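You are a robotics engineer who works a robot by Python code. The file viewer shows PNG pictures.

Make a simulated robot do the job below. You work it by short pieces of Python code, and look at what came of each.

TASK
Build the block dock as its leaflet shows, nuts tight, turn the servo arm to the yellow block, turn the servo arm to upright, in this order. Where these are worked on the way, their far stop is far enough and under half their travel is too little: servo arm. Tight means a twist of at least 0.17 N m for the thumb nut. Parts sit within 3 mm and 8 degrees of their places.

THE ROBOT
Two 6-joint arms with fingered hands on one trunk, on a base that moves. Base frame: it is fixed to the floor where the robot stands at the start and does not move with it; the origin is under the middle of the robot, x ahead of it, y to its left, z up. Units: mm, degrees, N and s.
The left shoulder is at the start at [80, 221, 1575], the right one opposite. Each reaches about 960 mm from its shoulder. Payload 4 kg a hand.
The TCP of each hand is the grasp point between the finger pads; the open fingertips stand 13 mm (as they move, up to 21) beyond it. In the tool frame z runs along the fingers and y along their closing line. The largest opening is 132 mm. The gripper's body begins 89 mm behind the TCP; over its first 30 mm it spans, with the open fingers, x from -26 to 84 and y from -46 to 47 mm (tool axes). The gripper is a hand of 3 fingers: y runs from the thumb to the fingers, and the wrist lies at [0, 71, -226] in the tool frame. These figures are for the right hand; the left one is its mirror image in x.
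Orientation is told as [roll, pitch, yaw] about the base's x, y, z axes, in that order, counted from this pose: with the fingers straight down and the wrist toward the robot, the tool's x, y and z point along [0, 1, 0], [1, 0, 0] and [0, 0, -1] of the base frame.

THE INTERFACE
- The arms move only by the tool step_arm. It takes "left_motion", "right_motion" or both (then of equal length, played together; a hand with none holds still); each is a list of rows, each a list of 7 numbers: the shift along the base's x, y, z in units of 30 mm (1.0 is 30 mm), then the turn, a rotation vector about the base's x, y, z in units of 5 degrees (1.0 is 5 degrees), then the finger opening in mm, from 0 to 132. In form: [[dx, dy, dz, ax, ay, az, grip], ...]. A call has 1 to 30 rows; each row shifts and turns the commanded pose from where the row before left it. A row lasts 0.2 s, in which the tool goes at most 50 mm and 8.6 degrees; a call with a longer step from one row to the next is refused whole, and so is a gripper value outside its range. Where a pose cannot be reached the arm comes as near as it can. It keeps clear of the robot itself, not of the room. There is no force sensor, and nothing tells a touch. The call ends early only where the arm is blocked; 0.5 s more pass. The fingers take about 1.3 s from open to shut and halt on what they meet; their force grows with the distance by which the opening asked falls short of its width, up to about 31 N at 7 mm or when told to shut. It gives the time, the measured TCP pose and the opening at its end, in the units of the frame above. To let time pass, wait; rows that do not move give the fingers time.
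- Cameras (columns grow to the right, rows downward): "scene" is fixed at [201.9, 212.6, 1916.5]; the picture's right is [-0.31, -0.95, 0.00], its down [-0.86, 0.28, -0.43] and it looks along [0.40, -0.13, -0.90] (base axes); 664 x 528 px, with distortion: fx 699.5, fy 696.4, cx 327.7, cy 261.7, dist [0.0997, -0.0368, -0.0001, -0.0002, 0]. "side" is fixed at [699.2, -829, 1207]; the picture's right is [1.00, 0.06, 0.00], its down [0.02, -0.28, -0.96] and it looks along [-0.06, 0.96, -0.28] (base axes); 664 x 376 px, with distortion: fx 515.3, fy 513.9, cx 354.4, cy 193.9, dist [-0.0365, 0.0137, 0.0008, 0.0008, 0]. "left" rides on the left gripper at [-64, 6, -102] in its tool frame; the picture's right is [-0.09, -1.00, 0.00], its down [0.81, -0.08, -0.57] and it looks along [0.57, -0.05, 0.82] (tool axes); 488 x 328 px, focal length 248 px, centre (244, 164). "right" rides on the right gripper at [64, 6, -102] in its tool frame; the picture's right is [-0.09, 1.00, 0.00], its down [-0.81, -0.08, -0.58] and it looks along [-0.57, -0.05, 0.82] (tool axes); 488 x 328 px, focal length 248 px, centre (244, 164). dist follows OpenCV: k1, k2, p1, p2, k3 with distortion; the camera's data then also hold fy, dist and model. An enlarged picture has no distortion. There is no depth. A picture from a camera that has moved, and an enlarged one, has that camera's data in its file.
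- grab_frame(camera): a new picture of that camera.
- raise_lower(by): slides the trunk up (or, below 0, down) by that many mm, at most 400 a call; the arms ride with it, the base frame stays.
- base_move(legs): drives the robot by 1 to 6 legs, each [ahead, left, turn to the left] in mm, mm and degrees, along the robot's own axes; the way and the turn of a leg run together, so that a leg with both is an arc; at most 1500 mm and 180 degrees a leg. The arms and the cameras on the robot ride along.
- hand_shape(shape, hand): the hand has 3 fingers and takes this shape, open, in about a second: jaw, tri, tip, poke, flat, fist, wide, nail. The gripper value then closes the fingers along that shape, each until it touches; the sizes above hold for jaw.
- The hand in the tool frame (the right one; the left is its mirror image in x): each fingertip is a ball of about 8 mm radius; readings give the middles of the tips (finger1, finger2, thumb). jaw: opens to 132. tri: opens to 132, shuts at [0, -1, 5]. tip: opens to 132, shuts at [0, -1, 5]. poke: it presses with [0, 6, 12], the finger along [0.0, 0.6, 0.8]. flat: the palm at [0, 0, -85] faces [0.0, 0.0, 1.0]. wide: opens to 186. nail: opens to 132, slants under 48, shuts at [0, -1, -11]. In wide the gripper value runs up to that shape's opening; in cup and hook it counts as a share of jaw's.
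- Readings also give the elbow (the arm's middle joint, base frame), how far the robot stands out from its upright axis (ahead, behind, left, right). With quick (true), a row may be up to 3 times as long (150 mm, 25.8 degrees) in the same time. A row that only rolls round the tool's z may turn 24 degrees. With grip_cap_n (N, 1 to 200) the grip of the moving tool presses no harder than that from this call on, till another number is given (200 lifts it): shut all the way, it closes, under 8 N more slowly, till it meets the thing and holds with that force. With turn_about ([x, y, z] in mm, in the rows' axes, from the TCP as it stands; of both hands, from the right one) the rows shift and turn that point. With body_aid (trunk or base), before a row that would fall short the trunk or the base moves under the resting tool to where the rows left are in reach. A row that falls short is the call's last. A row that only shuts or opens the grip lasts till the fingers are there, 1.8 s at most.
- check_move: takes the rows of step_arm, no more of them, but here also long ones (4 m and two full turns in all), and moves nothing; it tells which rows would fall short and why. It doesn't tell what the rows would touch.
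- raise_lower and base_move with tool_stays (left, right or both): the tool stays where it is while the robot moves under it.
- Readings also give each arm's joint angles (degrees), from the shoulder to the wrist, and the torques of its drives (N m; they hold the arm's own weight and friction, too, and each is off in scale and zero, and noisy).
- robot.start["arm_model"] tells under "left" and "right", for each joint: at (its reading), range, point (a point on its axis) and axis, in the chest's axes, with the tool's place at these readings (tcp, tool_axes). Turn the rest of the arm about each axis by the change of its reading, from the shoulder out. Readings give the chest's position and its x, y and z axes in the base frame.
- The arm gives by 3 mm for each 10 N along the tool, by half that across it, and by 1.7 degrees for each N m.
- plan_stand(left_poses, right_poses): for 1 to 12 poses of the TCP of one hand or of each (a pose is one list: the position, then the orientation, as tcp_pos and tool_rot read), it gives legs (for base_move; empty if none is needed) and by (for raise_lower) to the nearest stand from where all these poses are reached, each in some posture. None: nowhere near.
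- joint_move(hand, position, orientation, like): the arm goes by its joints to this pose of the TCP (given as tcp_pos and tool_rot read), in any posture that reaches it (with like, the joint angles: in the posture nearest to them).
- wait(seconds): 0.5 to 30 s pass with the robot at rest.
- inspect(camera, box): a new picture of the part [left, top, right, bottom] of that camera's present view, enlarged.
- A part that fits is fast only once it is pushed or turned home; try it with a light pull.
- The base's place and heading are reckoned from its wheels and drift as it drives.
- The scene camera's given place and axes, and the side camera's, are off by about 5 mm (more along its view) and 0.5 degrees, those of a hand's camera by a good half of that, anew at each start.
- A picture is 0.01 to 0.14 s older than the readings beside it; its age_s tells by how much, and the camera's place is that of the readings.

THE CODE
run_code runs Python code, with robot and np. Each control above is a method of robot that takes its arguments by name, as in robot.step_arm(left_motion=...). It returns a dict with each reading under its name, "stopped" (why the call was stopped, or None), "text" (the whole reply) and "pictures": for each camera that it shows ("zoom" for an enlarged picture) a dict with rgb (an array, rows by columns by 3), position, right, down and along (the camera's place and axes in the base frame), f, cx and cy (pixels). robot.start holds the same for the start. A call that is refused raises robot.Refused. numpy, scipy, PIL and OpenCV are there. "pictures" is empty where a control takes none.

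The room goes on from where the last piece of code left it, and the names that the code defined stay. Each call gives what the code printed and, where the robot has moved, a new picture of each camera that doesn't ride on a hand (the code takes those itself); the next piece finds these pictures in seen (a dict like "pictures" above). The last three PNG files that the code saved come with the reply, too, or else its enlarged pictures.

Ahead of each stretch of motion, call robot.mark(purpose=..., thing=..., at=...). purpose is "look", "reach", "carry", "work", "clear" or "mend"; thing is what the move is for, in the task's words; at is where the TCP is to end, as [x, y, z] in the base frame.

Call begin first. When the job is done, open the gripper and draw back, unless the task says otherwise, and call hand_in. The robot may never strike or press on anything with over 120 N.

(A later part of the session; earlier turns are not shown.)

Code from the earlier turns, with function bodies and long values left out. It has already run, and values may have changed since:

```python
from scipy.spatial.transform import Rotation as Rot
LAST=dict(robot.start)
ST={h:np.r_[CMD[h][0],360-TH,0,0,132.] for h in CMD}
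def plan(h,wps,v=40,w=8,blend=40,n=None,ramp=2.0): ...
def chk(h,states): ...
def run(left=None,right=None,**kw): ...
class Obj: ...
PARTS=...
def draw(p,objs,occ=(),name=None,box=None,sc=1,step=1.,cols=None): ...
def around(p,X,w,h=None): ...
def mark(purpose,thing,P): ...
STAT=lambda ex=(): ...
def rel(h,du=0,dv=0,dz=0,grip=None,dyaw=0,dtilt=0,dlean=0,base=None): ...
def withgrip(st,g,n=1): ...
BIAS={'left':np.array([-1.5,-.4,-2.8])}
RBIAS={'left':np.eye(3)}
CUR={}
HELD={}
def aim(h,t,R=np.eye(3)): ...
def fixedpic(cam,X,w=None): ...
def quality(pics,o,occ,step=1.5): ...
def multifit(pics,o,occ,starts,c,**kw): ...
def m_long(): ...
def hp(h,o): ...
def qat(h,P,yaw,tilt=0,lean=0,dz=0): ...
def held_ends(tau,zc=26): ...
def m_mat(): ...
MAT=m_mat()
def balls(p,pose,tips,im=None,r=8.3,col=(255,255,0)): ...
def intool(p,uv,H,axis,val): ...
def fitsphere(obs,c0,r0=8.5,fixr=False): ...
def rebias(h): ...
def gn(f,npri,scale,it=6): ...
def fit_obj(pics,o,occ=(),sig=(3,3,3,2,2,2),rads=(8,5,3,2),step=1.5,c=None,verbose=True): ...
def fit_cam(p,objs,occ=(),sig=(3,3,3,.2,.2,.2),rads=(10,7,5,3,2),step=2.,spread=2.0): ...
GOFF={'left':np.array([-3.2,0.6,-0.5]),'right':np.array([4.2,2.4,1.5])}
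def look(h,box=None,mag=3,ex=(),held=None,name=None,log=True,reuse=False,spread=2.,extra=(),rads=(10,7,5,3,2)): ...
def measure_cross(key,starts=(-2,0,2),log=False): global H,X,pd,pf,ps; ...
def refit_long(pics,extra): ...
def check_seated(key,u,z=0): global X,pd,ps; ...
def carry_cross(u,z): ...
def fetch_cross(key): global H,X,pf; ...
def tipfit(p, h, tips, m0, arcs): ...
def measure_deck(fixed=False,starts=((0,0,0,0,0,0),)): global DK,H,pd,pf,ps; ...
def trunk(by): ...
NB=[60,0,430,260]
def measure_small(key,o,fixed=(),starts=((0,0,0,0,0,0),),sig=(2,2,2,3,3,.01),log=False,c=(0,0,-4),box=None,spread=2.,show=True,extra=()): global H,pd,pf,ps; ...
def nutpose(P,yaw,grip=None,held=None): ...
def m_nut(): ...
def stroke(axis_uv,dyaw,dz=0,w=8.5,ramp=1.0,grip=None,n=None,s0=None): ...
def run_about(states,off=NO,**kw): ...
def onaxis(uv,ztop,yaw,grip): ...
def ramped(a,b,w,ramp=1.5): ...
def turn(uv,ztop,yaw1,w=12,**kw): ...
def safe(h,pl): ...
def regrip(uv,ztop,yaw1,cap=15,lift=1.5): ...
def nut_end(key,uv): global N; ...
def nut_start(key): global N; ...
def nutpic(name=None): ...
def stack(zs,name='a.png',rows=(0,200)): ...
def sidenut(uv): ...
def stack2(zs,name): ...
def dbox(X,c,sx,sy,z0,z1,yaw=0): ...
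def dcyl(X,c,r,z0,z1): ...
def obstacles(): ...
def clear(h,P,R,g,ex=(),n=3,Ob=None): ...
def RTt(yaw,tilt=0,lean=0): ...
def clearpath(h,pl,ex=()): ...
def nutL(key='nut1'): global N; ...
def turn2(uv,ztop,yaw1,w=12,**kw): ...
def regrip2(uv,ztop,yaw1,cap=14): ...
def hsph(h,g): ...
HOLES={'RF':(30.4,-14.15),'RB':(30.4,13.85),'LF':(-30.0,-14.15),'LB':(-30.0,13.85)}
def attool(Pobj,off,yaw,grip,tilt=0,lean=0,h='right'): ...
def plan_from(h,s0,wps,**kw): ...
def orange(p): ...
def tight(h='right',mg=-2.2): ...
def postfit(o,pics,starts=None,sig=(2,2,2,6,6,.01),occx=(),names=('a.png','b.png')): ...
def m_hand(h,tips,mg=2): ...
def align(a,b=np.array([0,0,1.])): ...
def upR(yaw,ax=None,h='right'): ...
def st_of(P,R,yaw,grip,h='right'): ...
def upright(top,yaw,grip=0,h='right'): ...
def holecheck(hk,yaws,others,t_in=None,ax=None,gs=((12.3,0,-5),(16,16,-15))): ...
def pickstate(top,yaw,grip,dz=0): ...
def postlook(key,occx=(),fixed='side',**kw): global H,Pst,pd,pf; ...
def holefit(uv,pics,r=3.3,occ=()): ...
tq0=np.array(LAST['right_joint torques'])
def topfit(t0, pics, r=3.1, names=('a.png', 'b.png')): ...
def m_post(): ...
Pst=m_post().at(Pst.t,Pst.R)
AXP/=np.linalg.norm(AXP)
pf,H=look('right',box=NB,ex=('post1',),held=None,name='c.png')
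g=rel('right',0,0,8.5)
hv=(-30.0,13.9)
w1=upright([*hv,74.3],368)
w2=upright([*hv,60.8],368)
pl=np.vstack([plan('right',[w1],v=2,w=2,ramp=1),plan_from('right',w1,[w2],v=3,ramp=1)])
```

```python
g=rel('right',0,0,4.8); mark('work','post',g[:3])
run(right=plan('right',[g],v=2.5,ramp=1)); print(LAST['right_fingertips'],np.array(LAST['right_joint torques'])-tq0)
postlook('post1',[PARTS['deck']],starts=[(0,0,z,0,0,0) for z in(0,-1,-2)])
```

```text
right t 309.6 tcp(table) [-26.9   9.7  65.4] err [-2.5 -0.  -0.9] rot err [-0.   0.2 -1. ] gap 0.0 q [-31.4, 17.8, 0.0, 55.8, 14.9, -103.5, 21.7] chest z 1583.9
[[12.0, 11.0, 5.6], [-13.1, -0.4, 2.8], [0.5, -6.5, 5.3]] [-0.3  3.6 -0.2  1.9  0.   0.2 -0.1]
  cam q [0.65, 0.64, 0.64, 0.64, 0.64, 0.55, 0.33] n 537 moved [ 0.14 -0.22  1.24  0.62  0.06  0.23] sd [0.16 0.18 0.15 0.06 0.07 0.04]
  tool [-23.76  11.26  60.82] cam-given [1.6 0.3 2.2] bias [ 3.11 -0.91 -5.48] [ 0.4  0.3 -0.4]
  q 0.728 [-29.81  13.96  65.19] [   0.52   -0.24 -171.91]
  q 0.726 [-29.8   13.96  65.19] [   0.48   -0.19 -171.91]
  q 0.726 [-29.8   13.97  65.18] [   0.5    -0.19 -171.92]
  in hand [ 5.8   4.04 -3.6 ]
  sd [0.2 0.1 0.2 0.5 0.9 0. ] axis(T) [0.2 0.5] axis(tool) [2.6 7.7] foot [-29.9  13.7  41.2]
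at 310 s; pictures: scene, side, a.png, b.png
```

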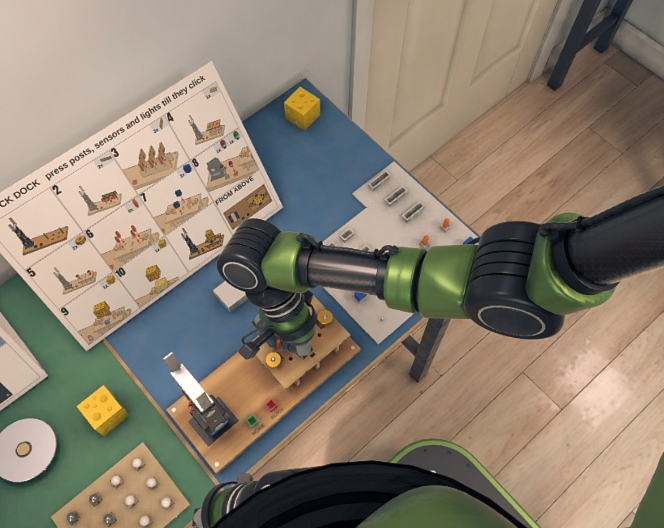

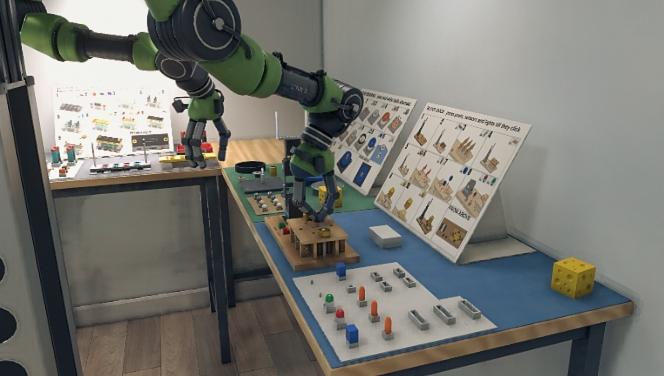

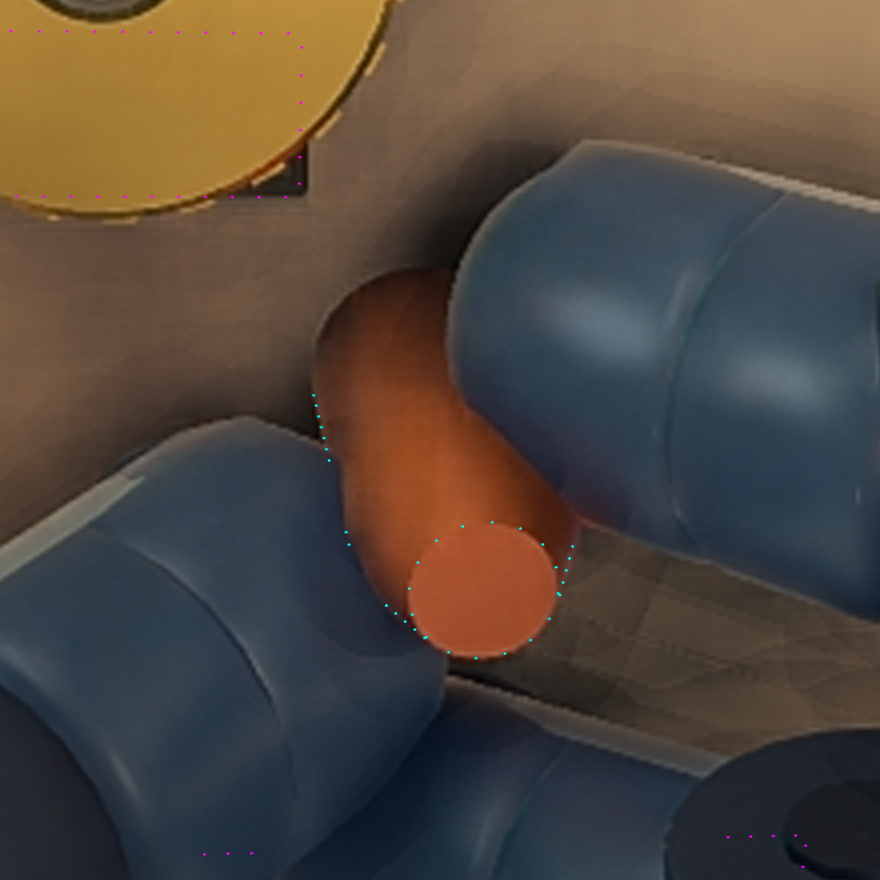

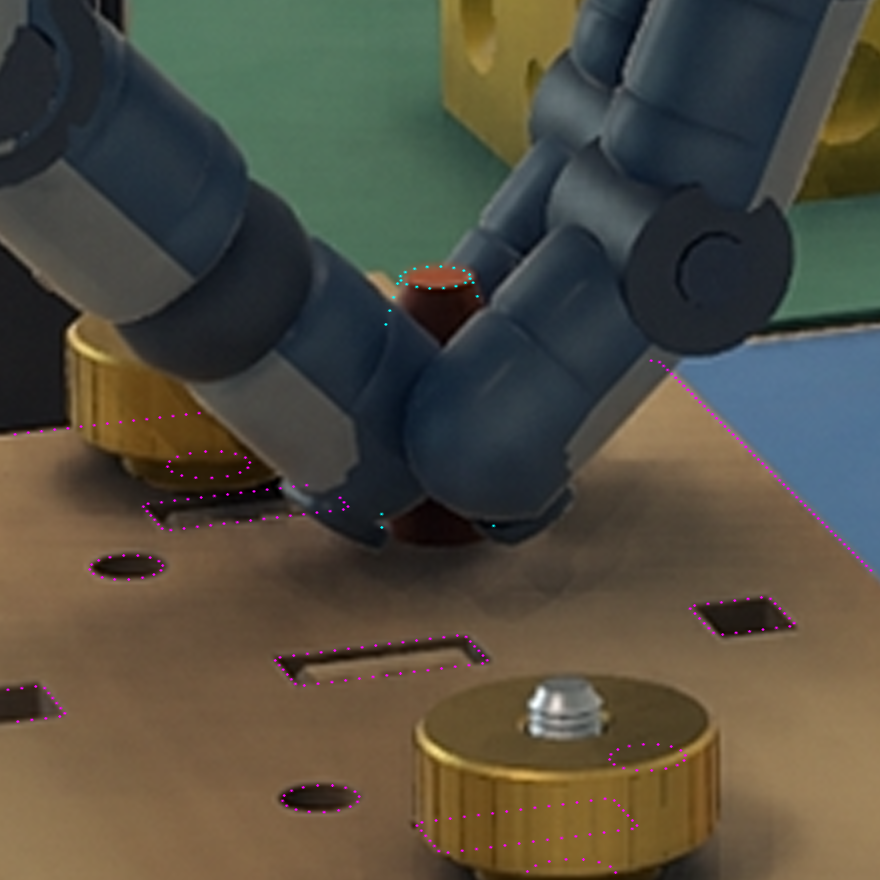

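```python
PARTS['post1']=m_post().at(np.array([-29.8,13.9,65.2]),np.eye(3))
for k in('post2','post3','post4'): PARTS[k]=m_post().at(PARTS[k].t,np.eye(3))
AXP=np.array([0.07,0.14,-0.988]); AXP/=np.linalg.norm(AXP); TIP=np.array([7.3,4.6,-3.0])
BMAT=np.array([3.0,0.0,-5.2]); BDOCK=np.array([3.2,-0.5,-4.8])
def post_fetch(key,yaw,mid_yaw=None,up=30,og=19):
    global pf,H
    t=PARTS[key].t; o=rel('right',0,0,1.5,grip=og); w1=rel('right',0,0,up+4,grip=og); BIAS['right']=BMAT.copy()
    w2=pickstate([t[0]-45,t[1],88],yaw if mid_yaw is None else mid_yaw,22); w3=pickstate(t,yaw,22,dz=38); w4=pickstate(t,yaw,22,dz=0.8)
    pl=np.vstack([o,plan_from('right',o,[w1,w2,w3,w4],v=34,blend=[12,45,18],ramp=2.5)]); chk('right',pl); safe('right',pl); clearpath('right',pl[1:],('table','deck'))
    mark('clear','post',w1[:3]); run(right=pl[:1]); mark('reach','post',w4[:3]); run(right=pl[1:])
    pf,H=look('right',box=NB,name='c.png'); print(H.R.T@(t-H.t))
def seated(key):
    q=fixedpic('side',PARTS[key].t+[0,0,-10]); o=PARTS[key].at(PARTS[key].t.copy(),PARTS[key].R.copy()); hh=[CUR['right'][1]]
    o=multifit([q],o,hh+STAT((key,)),[(0,0,z,0,0,0) for z in(0,1.1)],(0,0,-10),sig=(.02,1,2,.5,.5,.01),rads=(6,4,3,2),step=.7); draw(q,[o],hh+STAT((key,)),'b.png',box=around(q,o.t+[0,0,-10],200,140),sc=4,step=1.5)
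GOFF['right']=np.array([2,3,1.0])
post_fetch('post2',300); seated('post1')
```

```text
right 16 rows; qmin [ -31.   -3.    0.   56.   14. -110.   21.] qmax [  9.  18.   0.  85.  28. -91.  54.] maxstep 6.0
  clear [('post2', (3.1, 14)), ('post1', (4.9, 0)), ('post3', (11.5, 14)), ('nut1', (12.7, 0)), ('nut2', (18.5, 5))]
right t 310.5 tcp(table) [-26.7  10.1  68.8] err [-2.1 -0.2  1. ] rot err [ 0.1  0.2 -0.9] gap 11.9 q [-31.3, 17.6, 0.0, 56.4, 15.0, -103.9, 21.8] chest z 1584.1
right t 314.7 tcp(table) [240.3  -5.1  23.9] err [-1.8 -0.3 -0.1] rot err [ 0.  -0.1 -0.6] gap 22.2 q [9.5, 0.5, 0.0, 71.0, 25.9, -90.7, 44.6] chest z 1583.9
  cam q [0.56, 0.56, 0.53, 0.51, 0.43, 0.36, 0.36] n 393 moved [ 0.76  0.38  0.6   0.03 -0.23 -0.  ] sd [0.19 0.19 0.22 0.08 0.08 0.05]
  tool [243.45  -3.68  18.65] cam-given [2.8 3.4 1.6] bias [ 3.39 -0.35 -5.36] [ 0.2 -0.2 -0.5]
[ 7.7  4.4 -2.4]
  q 0.000 [-29.8  13.9  65.2] [0. 0. 0.]
  q 0.000 [-29.8  13.9  66.3] [0. 0. 0.]
at 315 s; pictures: scene, side, c.png, b.png
```

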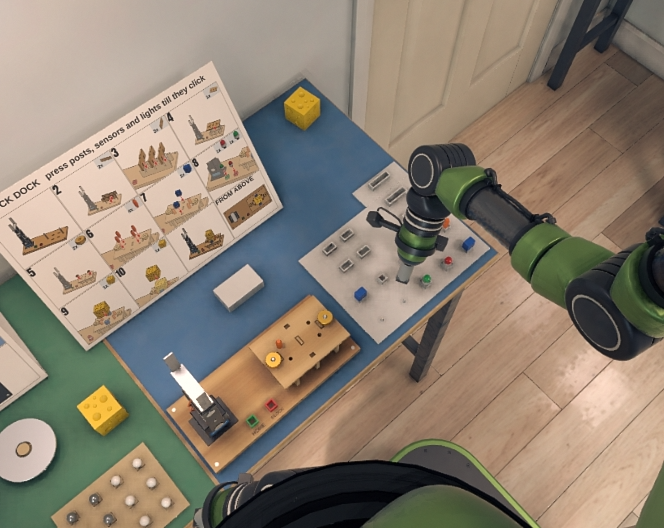

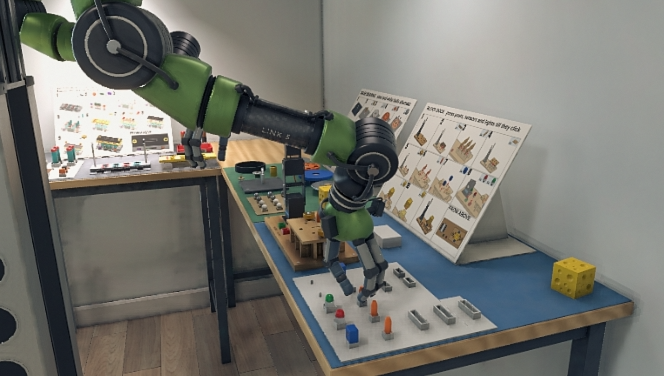

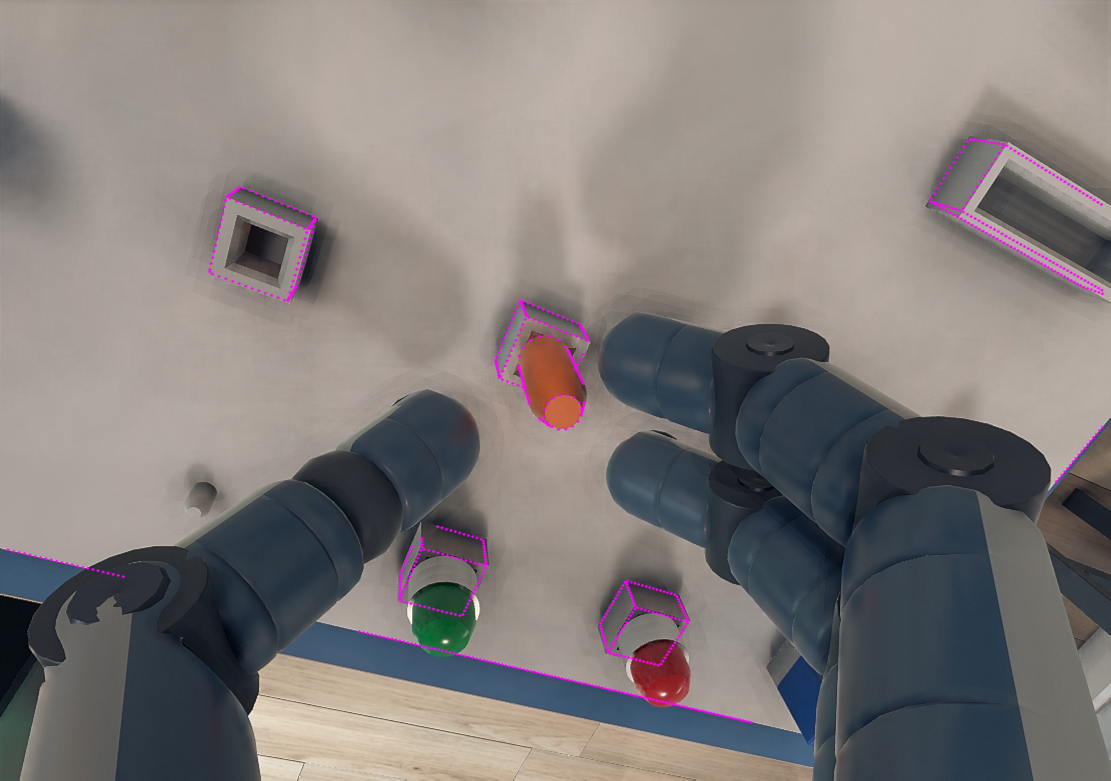

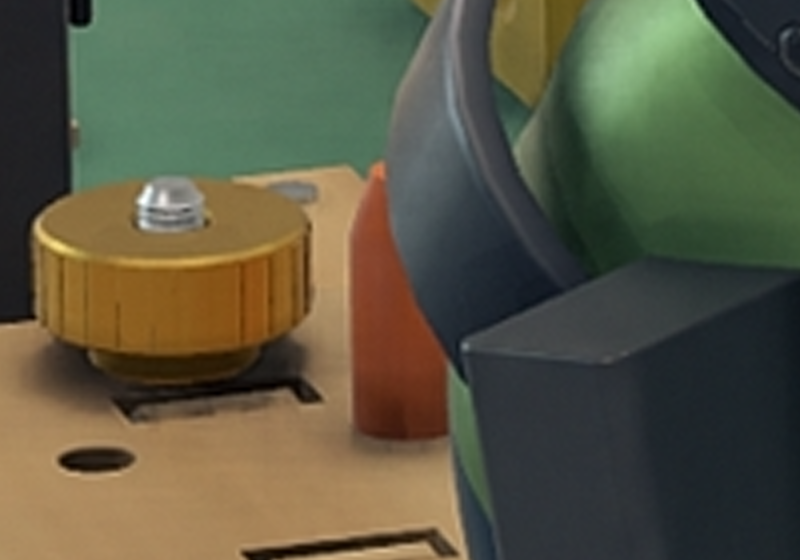

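```python
def post_grip(key,yaw,cap=16):
    global Pst
    g=pickstate(PARTS[key].t,yaw,15); run(right=withgrip(np.array([g]),0),grip_cap_n=cap); print(LAST['right_fingertips'])
    Pst=PARTS[key]; HELD['right']=(np.array([6.5,4.6,-4.4]),align(np.array([0,0,-1.]),AXP)@np.diag([1,-1,-1.]))
    postlook(key,[MAT],starts=[(0,0,z,a,0,0) for z in(-1,1) for a in(-3,3)])
post_grip('post2',300)
```

```text
right t 316.4 tcp(table) [239.9  -4.3  23.2] err [-1.3 -0.3 -0.2] rot err [ 0.   0.1 -0.8] gap 4.3 q [9.8, 0.7, 0.0, 70.5, 26.4, -90.9, 44.2] chest z 1583.9
[[12.2, 11.5, 5.0], [-12.6, 1.7, 1.7], [0.3, -7.0, 2.1]]
  cam q [0.49, 0.45, 0.38, 0.34, 0.34, 0.3, 0.25] n 248 moved [-0.29  1.5   0.88  0.3  -0.18 -0.1 ] sd [0.28 0.33 0.26 0.11 0.09 0.07]
  tool [240.81  -2.01  19.3 ] cam-given [1.7 4.5 1.9] bias [ 1.13  0.97 -4.06] [ 0.2  0.1 -0.7]
  q 0.738 [241.62   3.31  23.81] [ -0.37  -3.17 119.8 ]
  q 0.738 [241.62   3.31  23.82] [ -0.37  -3.16 119.8 ]
  q 0.738 [241.62   3.31  23.81] [ -0.37  -3.16 119.91]
  in hand [ 4.51  3.91 -3.7 ]
  sd [0.1 0.1 0.2 0.5 0.5 0. ] axis(T) [ 1.3 -2.9] axis(tool) [1.  7.4] foot [241.1   4.5  -0.2]
at 316 s; pictures: scene, side, a.png, b.png
```

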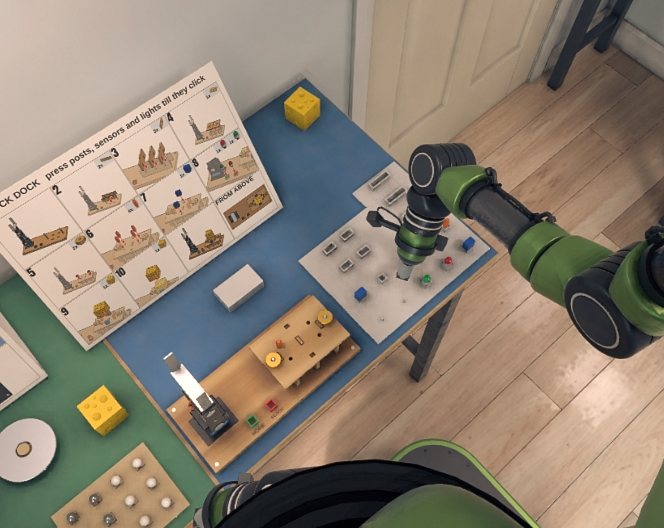

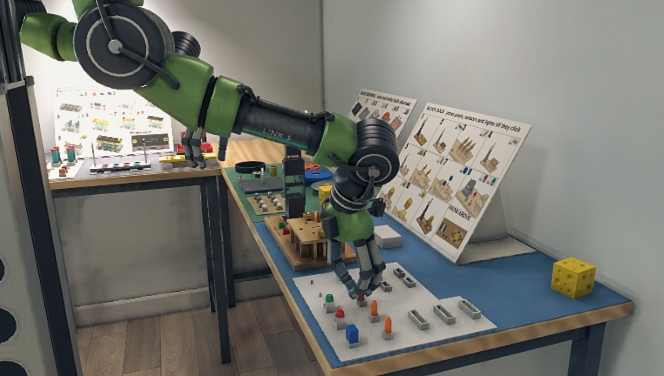

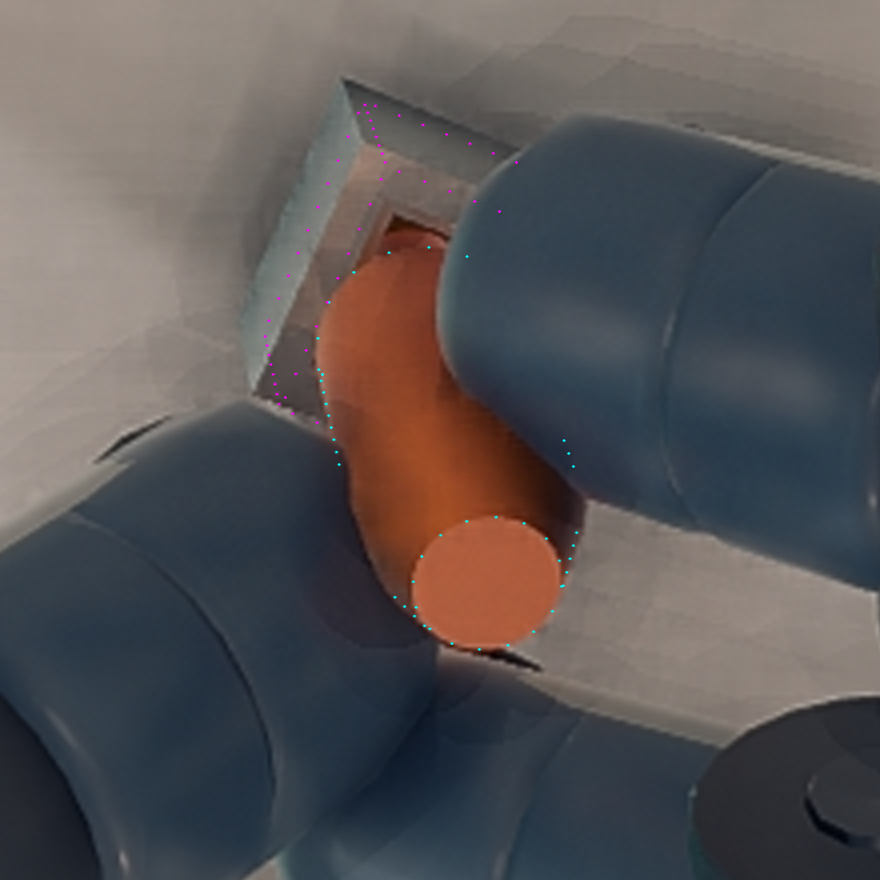

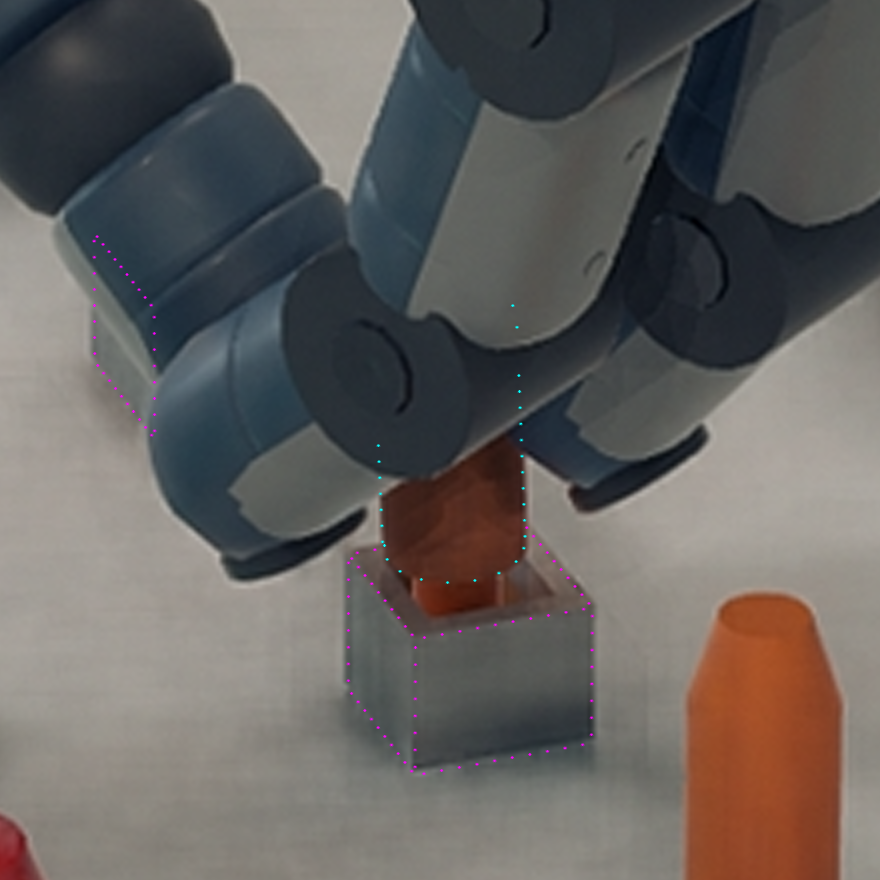

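```python
def post_carry(key,hk,yaw,mid_yaw,ztop=77,goff=(3,2,1.2),fixed='side'):
    global hv
    hv=HOLES[hk]; w1=rel('right',0,0,52); BIAS['right']=BDOCK.copy()
    w2=upright([hv[0]+120,hv[1]*0.6,106],mid_yaw); w3=upright([hv[0],hv[1],106],yaw); w4=upright([hv[0],hv[1],ztop],yaw)
    pl=plan('right',[w1,w2,w3,w4],v=34,blend=[22,40,14],ramp=2.5); chk('right',pl); safe('right',pl)
    pl_=pl.copy(); pl_[:,6]=3; clearpath('right',pl_,('table',key))
    mark('carry','post',w4[:3]); run(right=pl); print(LAST['right_fingertips'])
    GOFF['right']=np.array(goff,float); postlook(key,[PARTS['deck']],fixed=fixed,starts=[(0,0,z,a,0,0) for z in(-1,1) for a in(-3,3)]); print('peg tip',Pst.t+Pst.R@[0,0,-31.6],'hole',hv,LAST['right_joint torques'])
HOLES['LF']=(-30.05,-14.1)
ax=np.array([0.055,0.13,-0.99]); ax/=np.linalg.norm(ax); HELD['right']=(np.array([6.0,4.1,-4.4]),align(np.array([0,0,-1.]),ax)@np.diag([1,-1,-1.]))
RBIAS['right']=Rot.from_rotvec([0.4,0.1,-0.5],degrees=True).as_matrix()
post_carry('post2','LF',296,298)
```

```text
right 13 rows; qmin [-33.  -4.   0.  72.  26. -99.  44.] qmax [ 10.   4.   0.  89.  33. -77.  90.] maxstep 7.0
  clear [('post1', (8.0, 12)), ('nut1', (10.6, 12)), ('deck', (13.9, 12)), ('studL', (18.1, 12)), ('post3', (21.0, 0))]
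right t 319.5 tcp(table) [-33.7 -21.2  76. ] err [-0.9 -0.1 -0.6] rot err [-0.2 -0.1 -1. ] gap 3.2 q [-32.9, 4.1, 0.0, 76.0, 32.9, -75.8, 88.7] chest z 1585.5
[[12.6, 9.8, 5.4], [-12.6, 1.7, 1.7], [0.3, -7.0, 2.1]]
  cam q [0.63, 0.62, 0.62, 0.62, 0.62, 0.55, 0.46] n 601 moved [ 0.08 -0.38  0.89  0.38 -0.14 -0.08] sd [0.15 0.18 0.1  0.06 0.05 0.03]
  tool [-31.24 -19.35  72.16] cam-given [3.1 1.6 2.1] bias [ 2.62  0.93 -4.42] [ 0.5 -0.2 -0.8]
  q 0.625 [-30.52 -13.47  77.44] [ -0.3   -0.43 115.67]
  q 0.622 [-30.53 -13.46  77.47] [ -0.31  -0.41 115.69]
  q 0.621 [-30.53 -13.45  77.48] [ -0.31  -0.39 115.69]
  in hand [ 5.25  3.86 -4.51]
  sd [0.1 0.1 0.2 0.5 0.5 0. ] axis(T) [-0.1 -0.5] axis(tool) [2.7 7.5] foot [-30.5 -13.3  53.4]
peg tip [-30.5 -13.2  45.8] hole (-30.05, -14.1) [1.61, 15.46, -0.13, 7.84, 0.42, 0.16, 0.0]
at 319 s; pictures: scene, side, a.png, b.png
```

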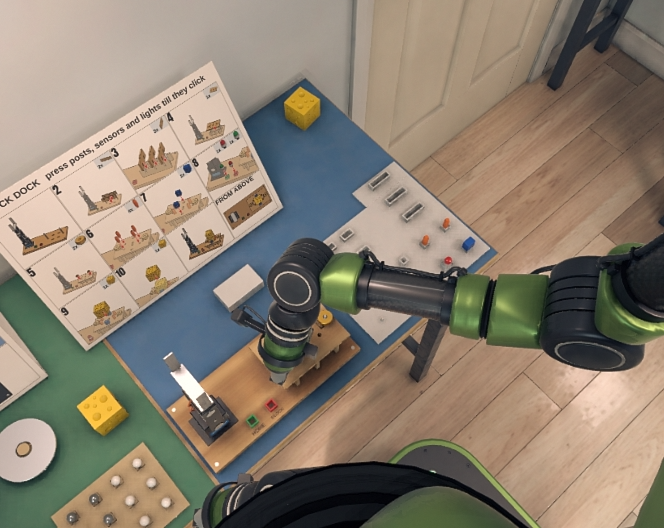

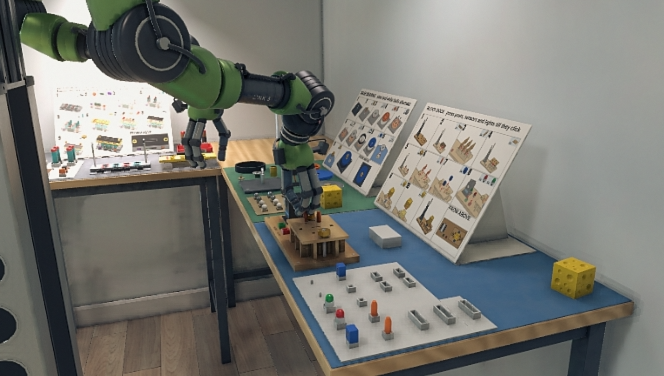

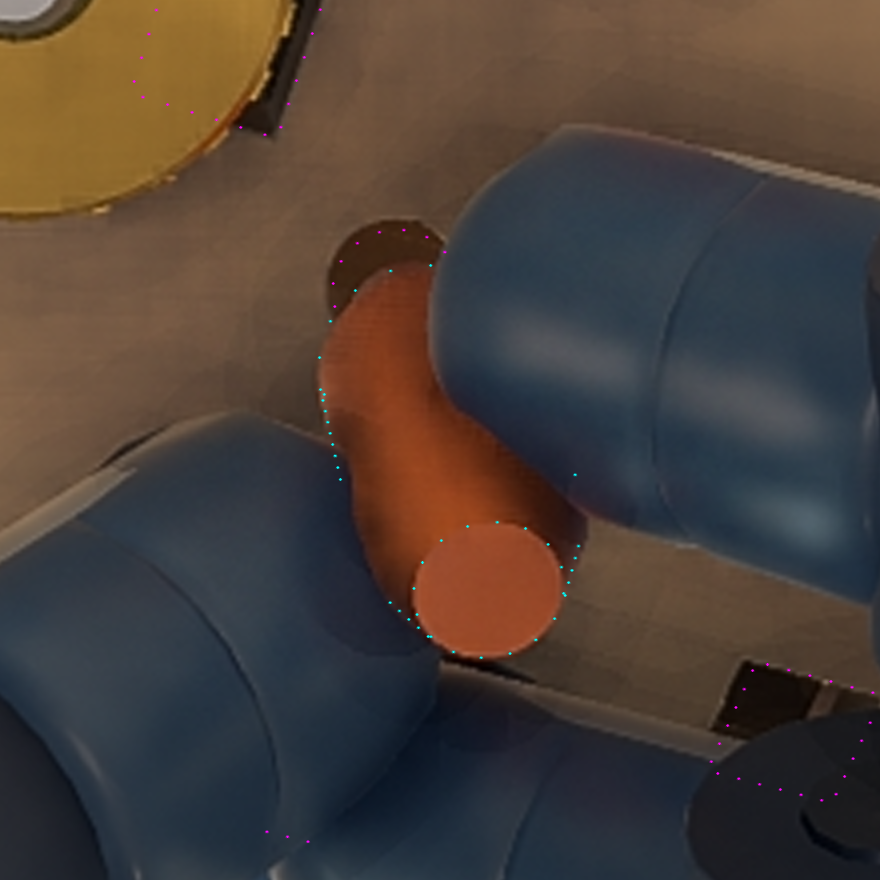

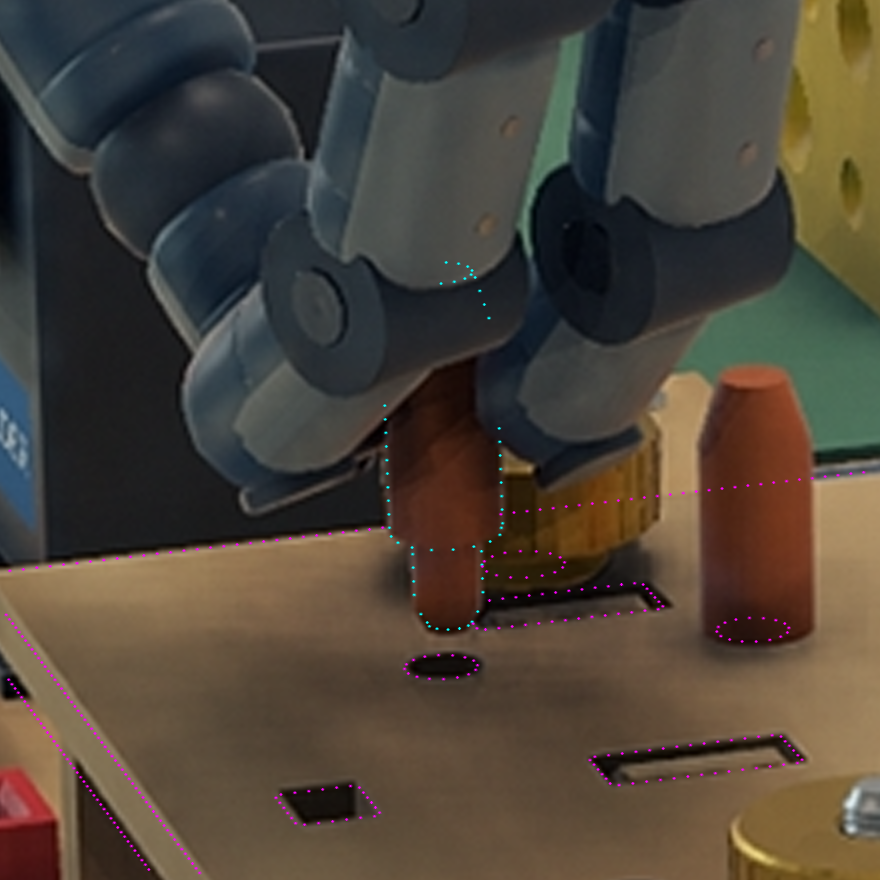

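```python
def post_press(key,uv,yaw,zp=60.8,fixed='side'):
    global tq0
    tq0=np.array(LAST['right_joint torques']); w1=upright([*uv,74.5],yaw); w2=upright([*uv,zp],yaw); mark('work','post',w2[:3])
    run(right=plan('right',[w1,w2],v=3,w=2,blend=0.5,ramp=1)); print(LAST['right_fingertips'],np.array(LAST['right_joint torques'])-tq0)
    postlook(key,[PARTS['deck']],fixed=fixed,starts=[(0,0,z,0,0,0) for z in(0,1,2,3)])
def post_pull(key,dz=4.8,fixed='side'):
    g=rel('right',0,0,dz); mark('work','post',g[:3])
    run(right=plan('right',[g],v=2.5,ramp=1)); print(LAST['right_fingertips'],np.array(LAST['right_joint torques'])-tq0)
    postlook(key,[PARTS['deck']],fixed=fixed,starts=[(0,0,z,0,0,0) for z in(0,-1,-2)])
post_press('post2',(-30.25,-13.85),296,zp=60.4)
```

```text
right t 321.4 tcp(table) [-34.  -22.2  62.9] err [-1.5  0.4  3.3] rot err [ 0.3 -0.3 -0.7] gap 3.7 q [-32.6, 4.9, 0.0, 72.5, 33.9, -74.0, 86.4] chest z 1585.6
[[12.7, 9.5, 4.0], [-11.5, -0.3, 1.9], [-0.8, -7.8, 2.4]] [-2.4 -4.7 -0.7 -2.2  0.1 -0.4  0.1]
  cam q [0.61, 0.61, 0.61, 0.61, 0.6, 0.42, 0.24] n 529 moved [-0.01  0.7  -0.13  0.26 -0.08 -0.04] sd [0.13 0.15 0.09 0.06 0.05 0.03]
  tool [-31.28 -19.59  57.71] cam-given [3.  2.7 1.1] bias [ 2.29  1.12 -1.89] [ 0.7  0.2 -0.6]
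  q 0.607 [-30.97 -14.51  65.48] [ -2.12  -0.65 116.16]
  q 0.585 [-30.65 -14.99  64.48] [ -1.93  -2.59 116.3 ]
  q 0.584 [-30.66 -14.98  64.51] [ -1.93  -2.79 116.27]
  in hand [ 4.82  3.45 -7.14]
  sd [0.1 0.1 0.3 0.6 0.5 0. ] axis(T) [-1.6 -1.5] axis(tool) [2.4 5.1] foot [-30.3 -13.9  41.5]
at 321 s; pictures: scene, side, a.png, b.png
```

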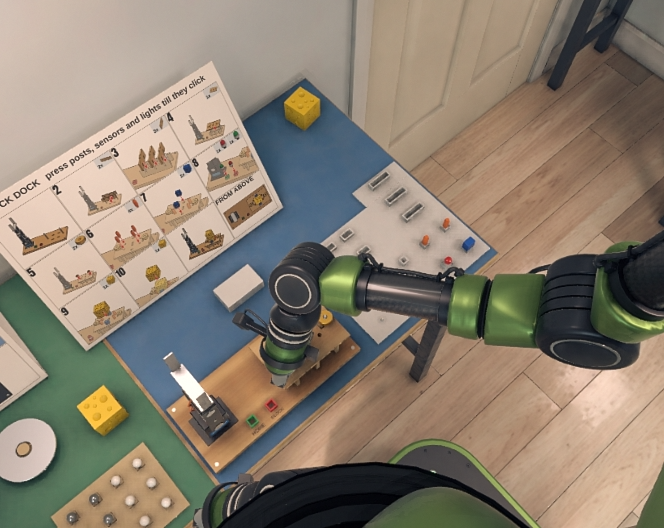

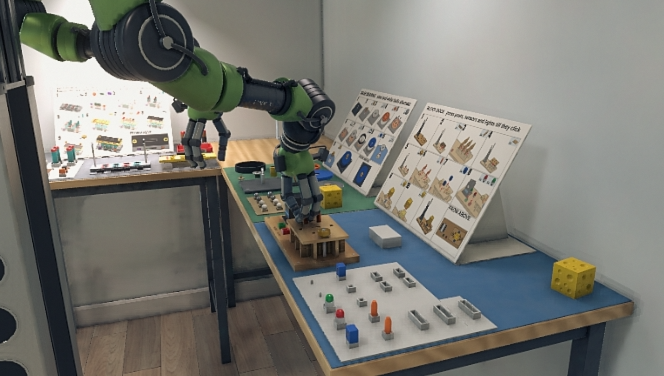

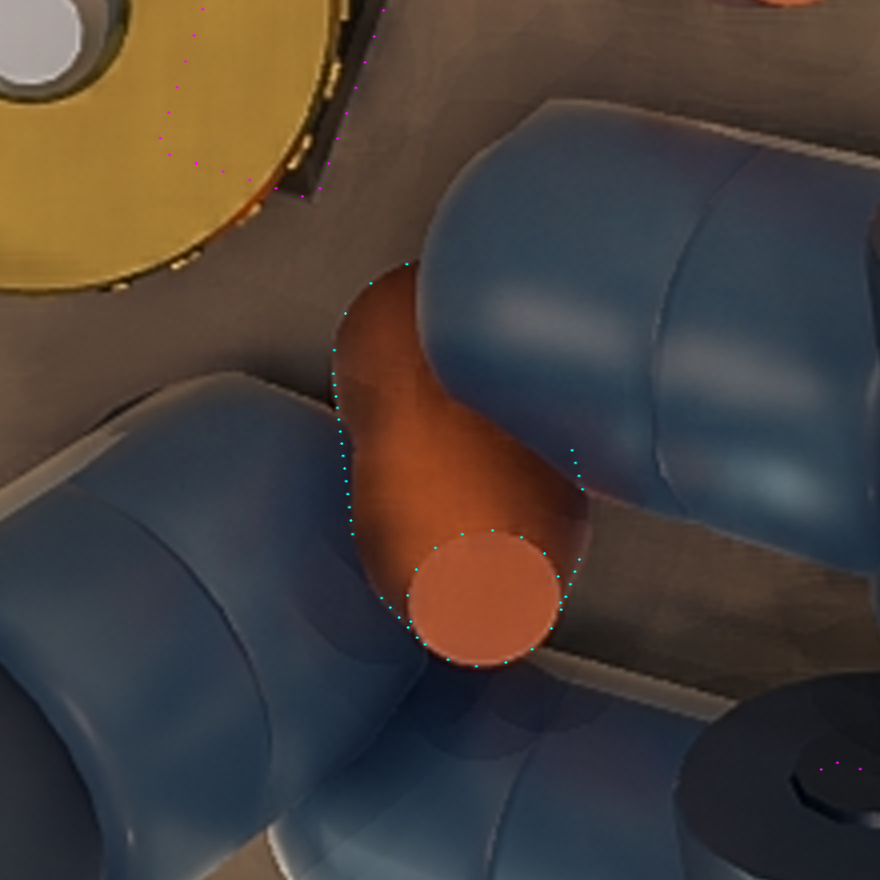

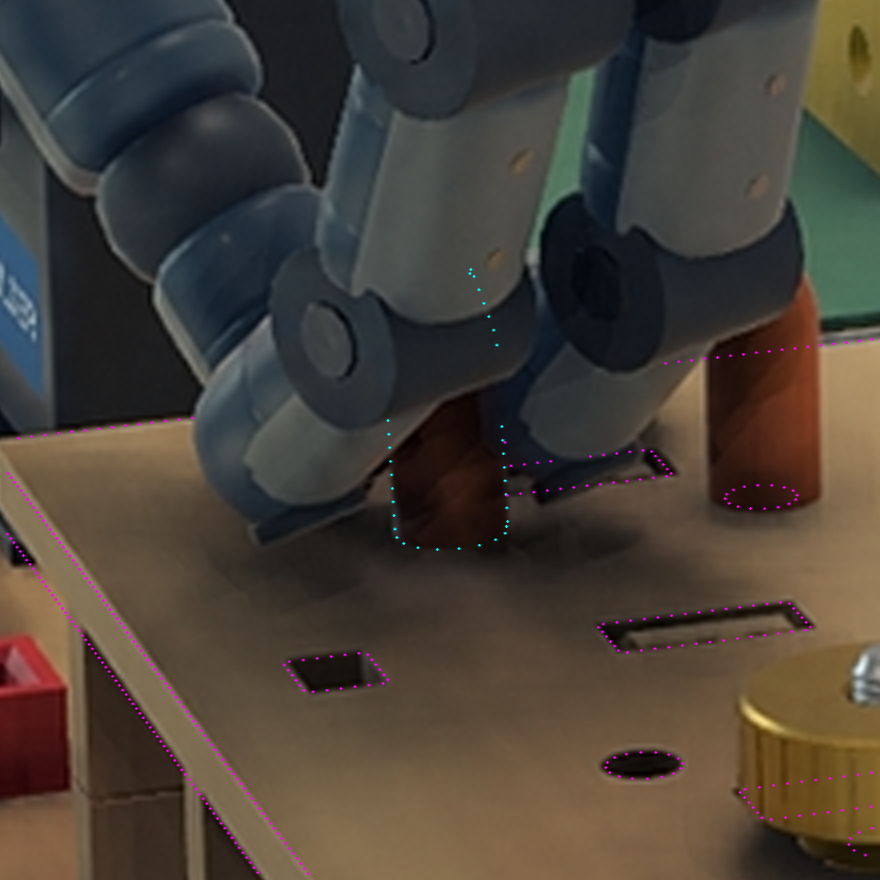

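```python
def post_pull(key,dz=4.8,fixed='side',d=(0,0)):
    g=rel('right',d[0],d[1],dz); mark('work','post',g[:3])
    run(right=plan('right',[g],v=2.5,ramp=1)); print(LAST['right_fingertips'],np.array(LAST['right_joint torques'])-tq0)
    postlook(key,[PARTS['deck']],fixed=fixed,starts=[(0,0,z,0,0,0) for z in(0,-1,-2)])
post_pull('post2',5.6,d=(0.4,0.4))
```

```text
right t 322.5 tcp(table) [-32.9 -21.4  63.9] err [-1.1 -0.2 -1.3] rot err [ 0.2 -0.  -0.7] gap 2.6 q [-32.6, 4.7, 0.0, 73.2, 33.9, -74.6, 86.7] chest z 1586.6
[[11.5, 9.8, 4.9], [-11.5, -0.3, 1.9], [-0.3, -8.3, 3.0]] [-0.7 -0.2  0.5  1.7  0.4 -1.   0.3]
  cam q [0.59, 0.59, 0.59, 0.59, 0.51, 0.36, 0.24] n 541 moved [ 0.19  0.89  0.31  0.38 -0.16 -0.04] sd [0.13 0.16 0.1  0.06 0.05 0.03]
  tool [-30.92 -19.58  59.39] cam-given [3.2 2.9 1.5] bias [ 2.25  0.72 -5.81] [ 0.5  0.1 -0.6]
  q 0.612 [-30.17 -14.69  64.59] [ -0.37  -3.07 116.07]
  q 0.591 [-30.43 -14.29  65.44] [ -1.39  -0.87 116.14]
  q 0.590 [-30.42 -14.29  65.44] [ -1.44  -0.87 116.14]
  in hand [ 4.3   3.45 -4.6 ]
  sd [0.2 0.2 0.9 1.6 1.1 0. ] axis(T) [ 1.  -2.9] axis(tool) [-0.2  6.8] foot [-30.6 -13.5  40.6]
at 323 s; pictures: scene, side, a.png, b.png
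```

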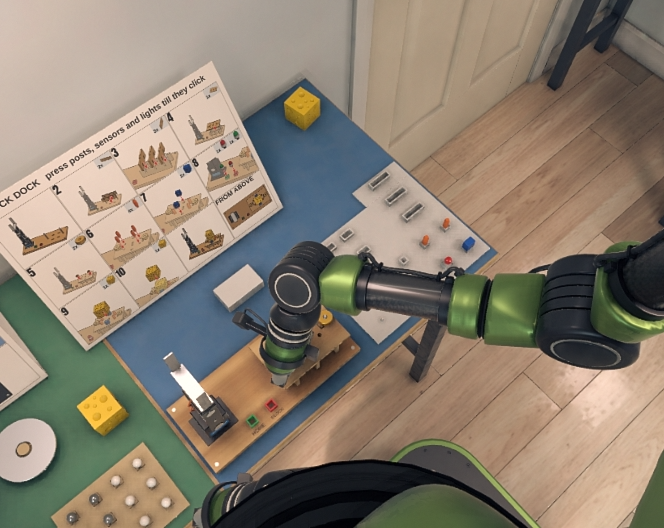

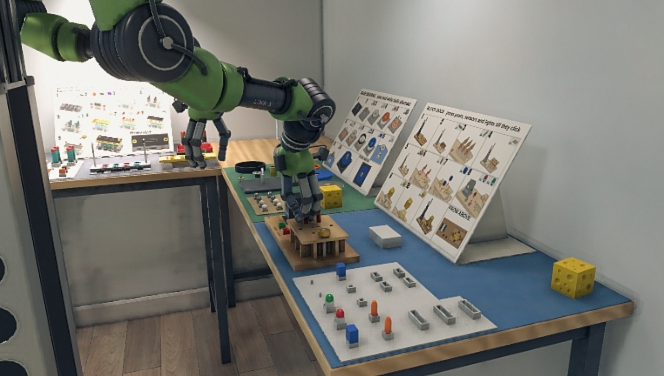

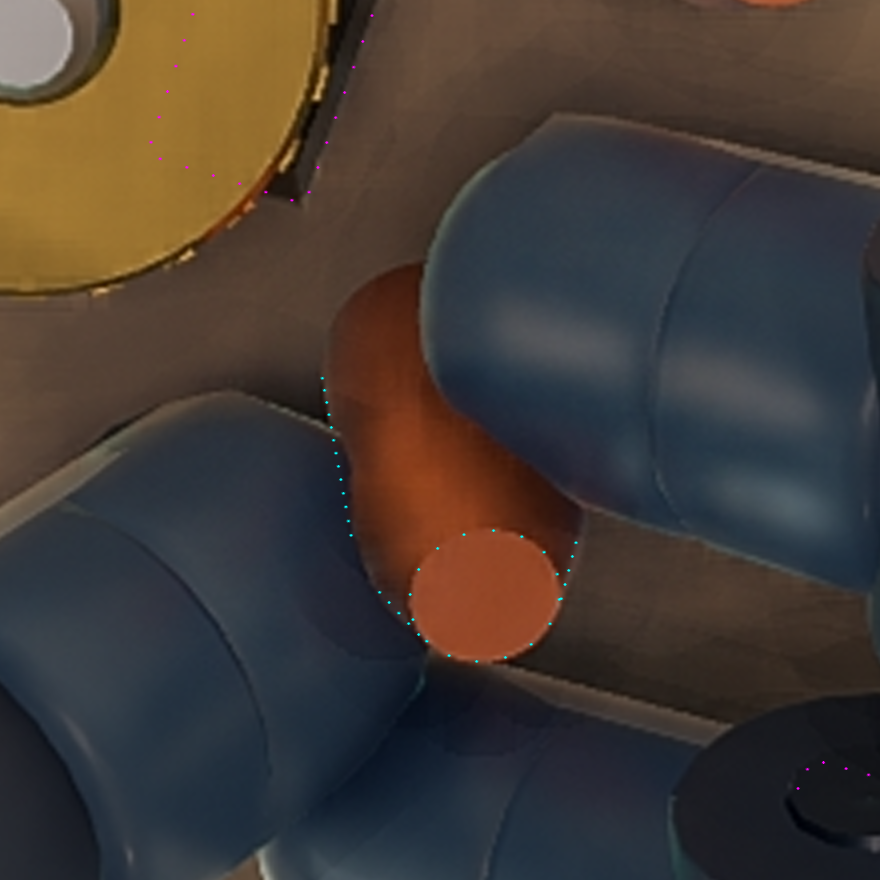

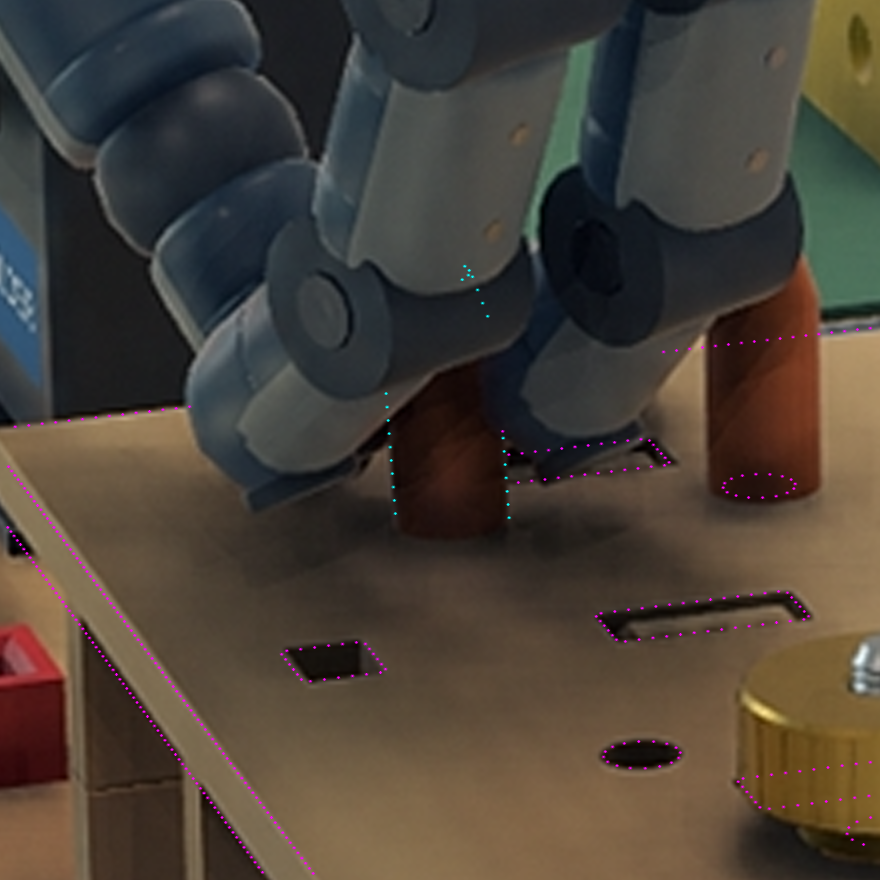

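```python
PARTS['post2']=m_post().at(np.array([-30.1,-14.05,65.2]),np.eye(3))
AXP=np.array([0.06,0.135,-0.989]); AXP/=np.linalg.norm(AXP); TIP=np.array([7.8,4.5,-3.0])
def post_fetch(key,yaw,mid_yaw=None,up=30,og=19,goff=(1,1,1),dry=False):
    global pf,H
    t=PARTS[key].t; o=rel('right',0,0,1.5,grip=og); w1=rel('right',0,0,up+4,grip=og); b0_=BIAS['right']; BIAS['right']=BMAT.copy()
    w2=pickstate([t[0]-70,t[1],92],yaw if mid_yaw is None else mid_yaw,22); w3=pickstate(t,yaw,22,dz=45); w4=pickstate(t,yaw,22,dz=0.8)
    pl=np.vstack([o,o,plan_from('right',o,[w1,w2,w3,w4],v=34,blend=[12,45,18],ramp=2.5)]); chk('right',pl); BIAS['right']=b0_; safe('right',pl); BIAS['right']=BMAT.copy(); clearpath('right',pl[2:],('table','deck'))
    if dry: BIAS['right']=b0_; return
    mark('clear','post',w1[:3]); run(right=pl[:1]); mark('reach','post',w4[:3]); run(right=pl[2:])
    GOFF['right']=np.array(goff,float); pf,H=look('right',box=NB,name='c.png'); print(H.R.T@(t-H.t))
post_fetch('post3',465,440,dry=True)
```

```text
right 28 rows; qmin [ -32.    0.    0.   69.  -34. -116. -102.] qmax [  4.   5.   0.  82.  34. -66.  89.] maxstep 10.0
right 28 rows; qmin [ -32.    0.    0.   69.  -34. -116. -102.] qmax [  4.   5.   0.  82.  34. -66.  89.] maxstep 10.0
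Traceback (most recent call last):
  File "code149", line 12, in <module>
    post_fetch('post3',465,440,dry=True)
    ~~~~~~~~~~^^^^^^^^^^^^^^^^^^^^^^^^^^
  File "code149", line 8, in post_fetch
    pl=np.vstack([o,o,plan_from('right',o,[w1,w2,w3,w4],v=34,blend=[12,45,18],ramp=2.5)]); chk('right',pl); BIAS['right']=b0_; safe('right',pl); BIAS['right']=BMAT.copy(); clearpath('right',pl[2:],('table','deck'))
                                                                                                                               ~~~~^^^^^^^^^^^^
  File "code92", line 4, in safe
    if not okk: chk(h,pl); raise Exception('path out of range')
                           ^^^^^^^^^^^^^^^^^^^^^^^^^^^^^^^^^^^^
Exception: path out of range
at 323 s; pictures: none, as the robot has not moved
```

```python
def post_fetch(key,yaw,mid_yaw=None,up=30,og=19,goff=(1,1,1),dl=-5,b0=None):
    global pf,H
    t=PARTS[key].t; o=rel('right',0,0,1.5,grip=og); w1=rel('right',0,0,up+4,grip=og); BIAS['right']=BMAT.copy()
    w2=pickstate([t[0]-70,t[1],90],yaw if mid_yaw is None else mid_yaw,22); w2[5]+=dl; w3=pickstate(t,yaw,22,dz=45); w4=pickstate(t,yaw,22,dz=0.8)
    pl=np.vstack([o,plan_from('right',o,[w1,w2,w3,w4],v=34,w=8.3,blend=[12,45,18],ramp=2.5)]); chk('right',pl); safe('right',pl); clearpath('right',pl[1:],('table','deck'))
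    mark('clear','post',w1[:3]); run(right=pl[:1]); mark('reach','post',w4[:3]); run(right=pl[1:])
    GOFF['right']=np.array(goff,float); pf,H=look('right',box=NB,name='c.png',spread=2.5); print(H.R.T@(t-H.t))
post_fetch('post3',465,440,up=24)
```

```text
right 26 rows; qmin [ -32.    0.    0.   69.  -34. -113. -102.] qmax [  4.   5.   0.  83.  34. -66.  87.] maxstep 10.0
  clear [('post3', (3.0, 24)), ('post2', (4.7, 0)), ('post1', (6.4, 0)), ('nut1', (8.8, 0)), ('post4', (13.1, 24))]
right t 323.4 tcp(table) [-34.2 -23.2  68.8] err [-2.9  1.   2.1] rot err [ 0.2 -0.  -0.6] gap 11.0 q [-32.6, 4.6, 0.0, 73.6, 33.8, -74.9, 87.0] chest z 1586.6
right t 329.2 tcp(table) [294.2  12.8  24.6] err [-0.4 -0.2  0.5] rot err [-0.3  0.1 -0.8] gap 22.1 q [4.5, 2.6, 0.0, 68.4, -34.8, -66.8, -98.4] chest z 1585.7
  cam q [0.56, 0.56, 0.56, 0.39, 0.37, 0.35, 0.34] n 523 moved [ 1.57 -0.43  0.23  0.14  0.11 -0.02] sd [0.18 0.13 0.11 0.05 0.06 0.04]
  tool [297.04  14.13  18.92] cam-given [2.6 0.6 1.2] bias [ 3.    0.94 -5.19] [-0.2  0.  -0.8]
[ 8.7  4.6 -2. ]
at 329 s; pictures: scene, side, c.png
```

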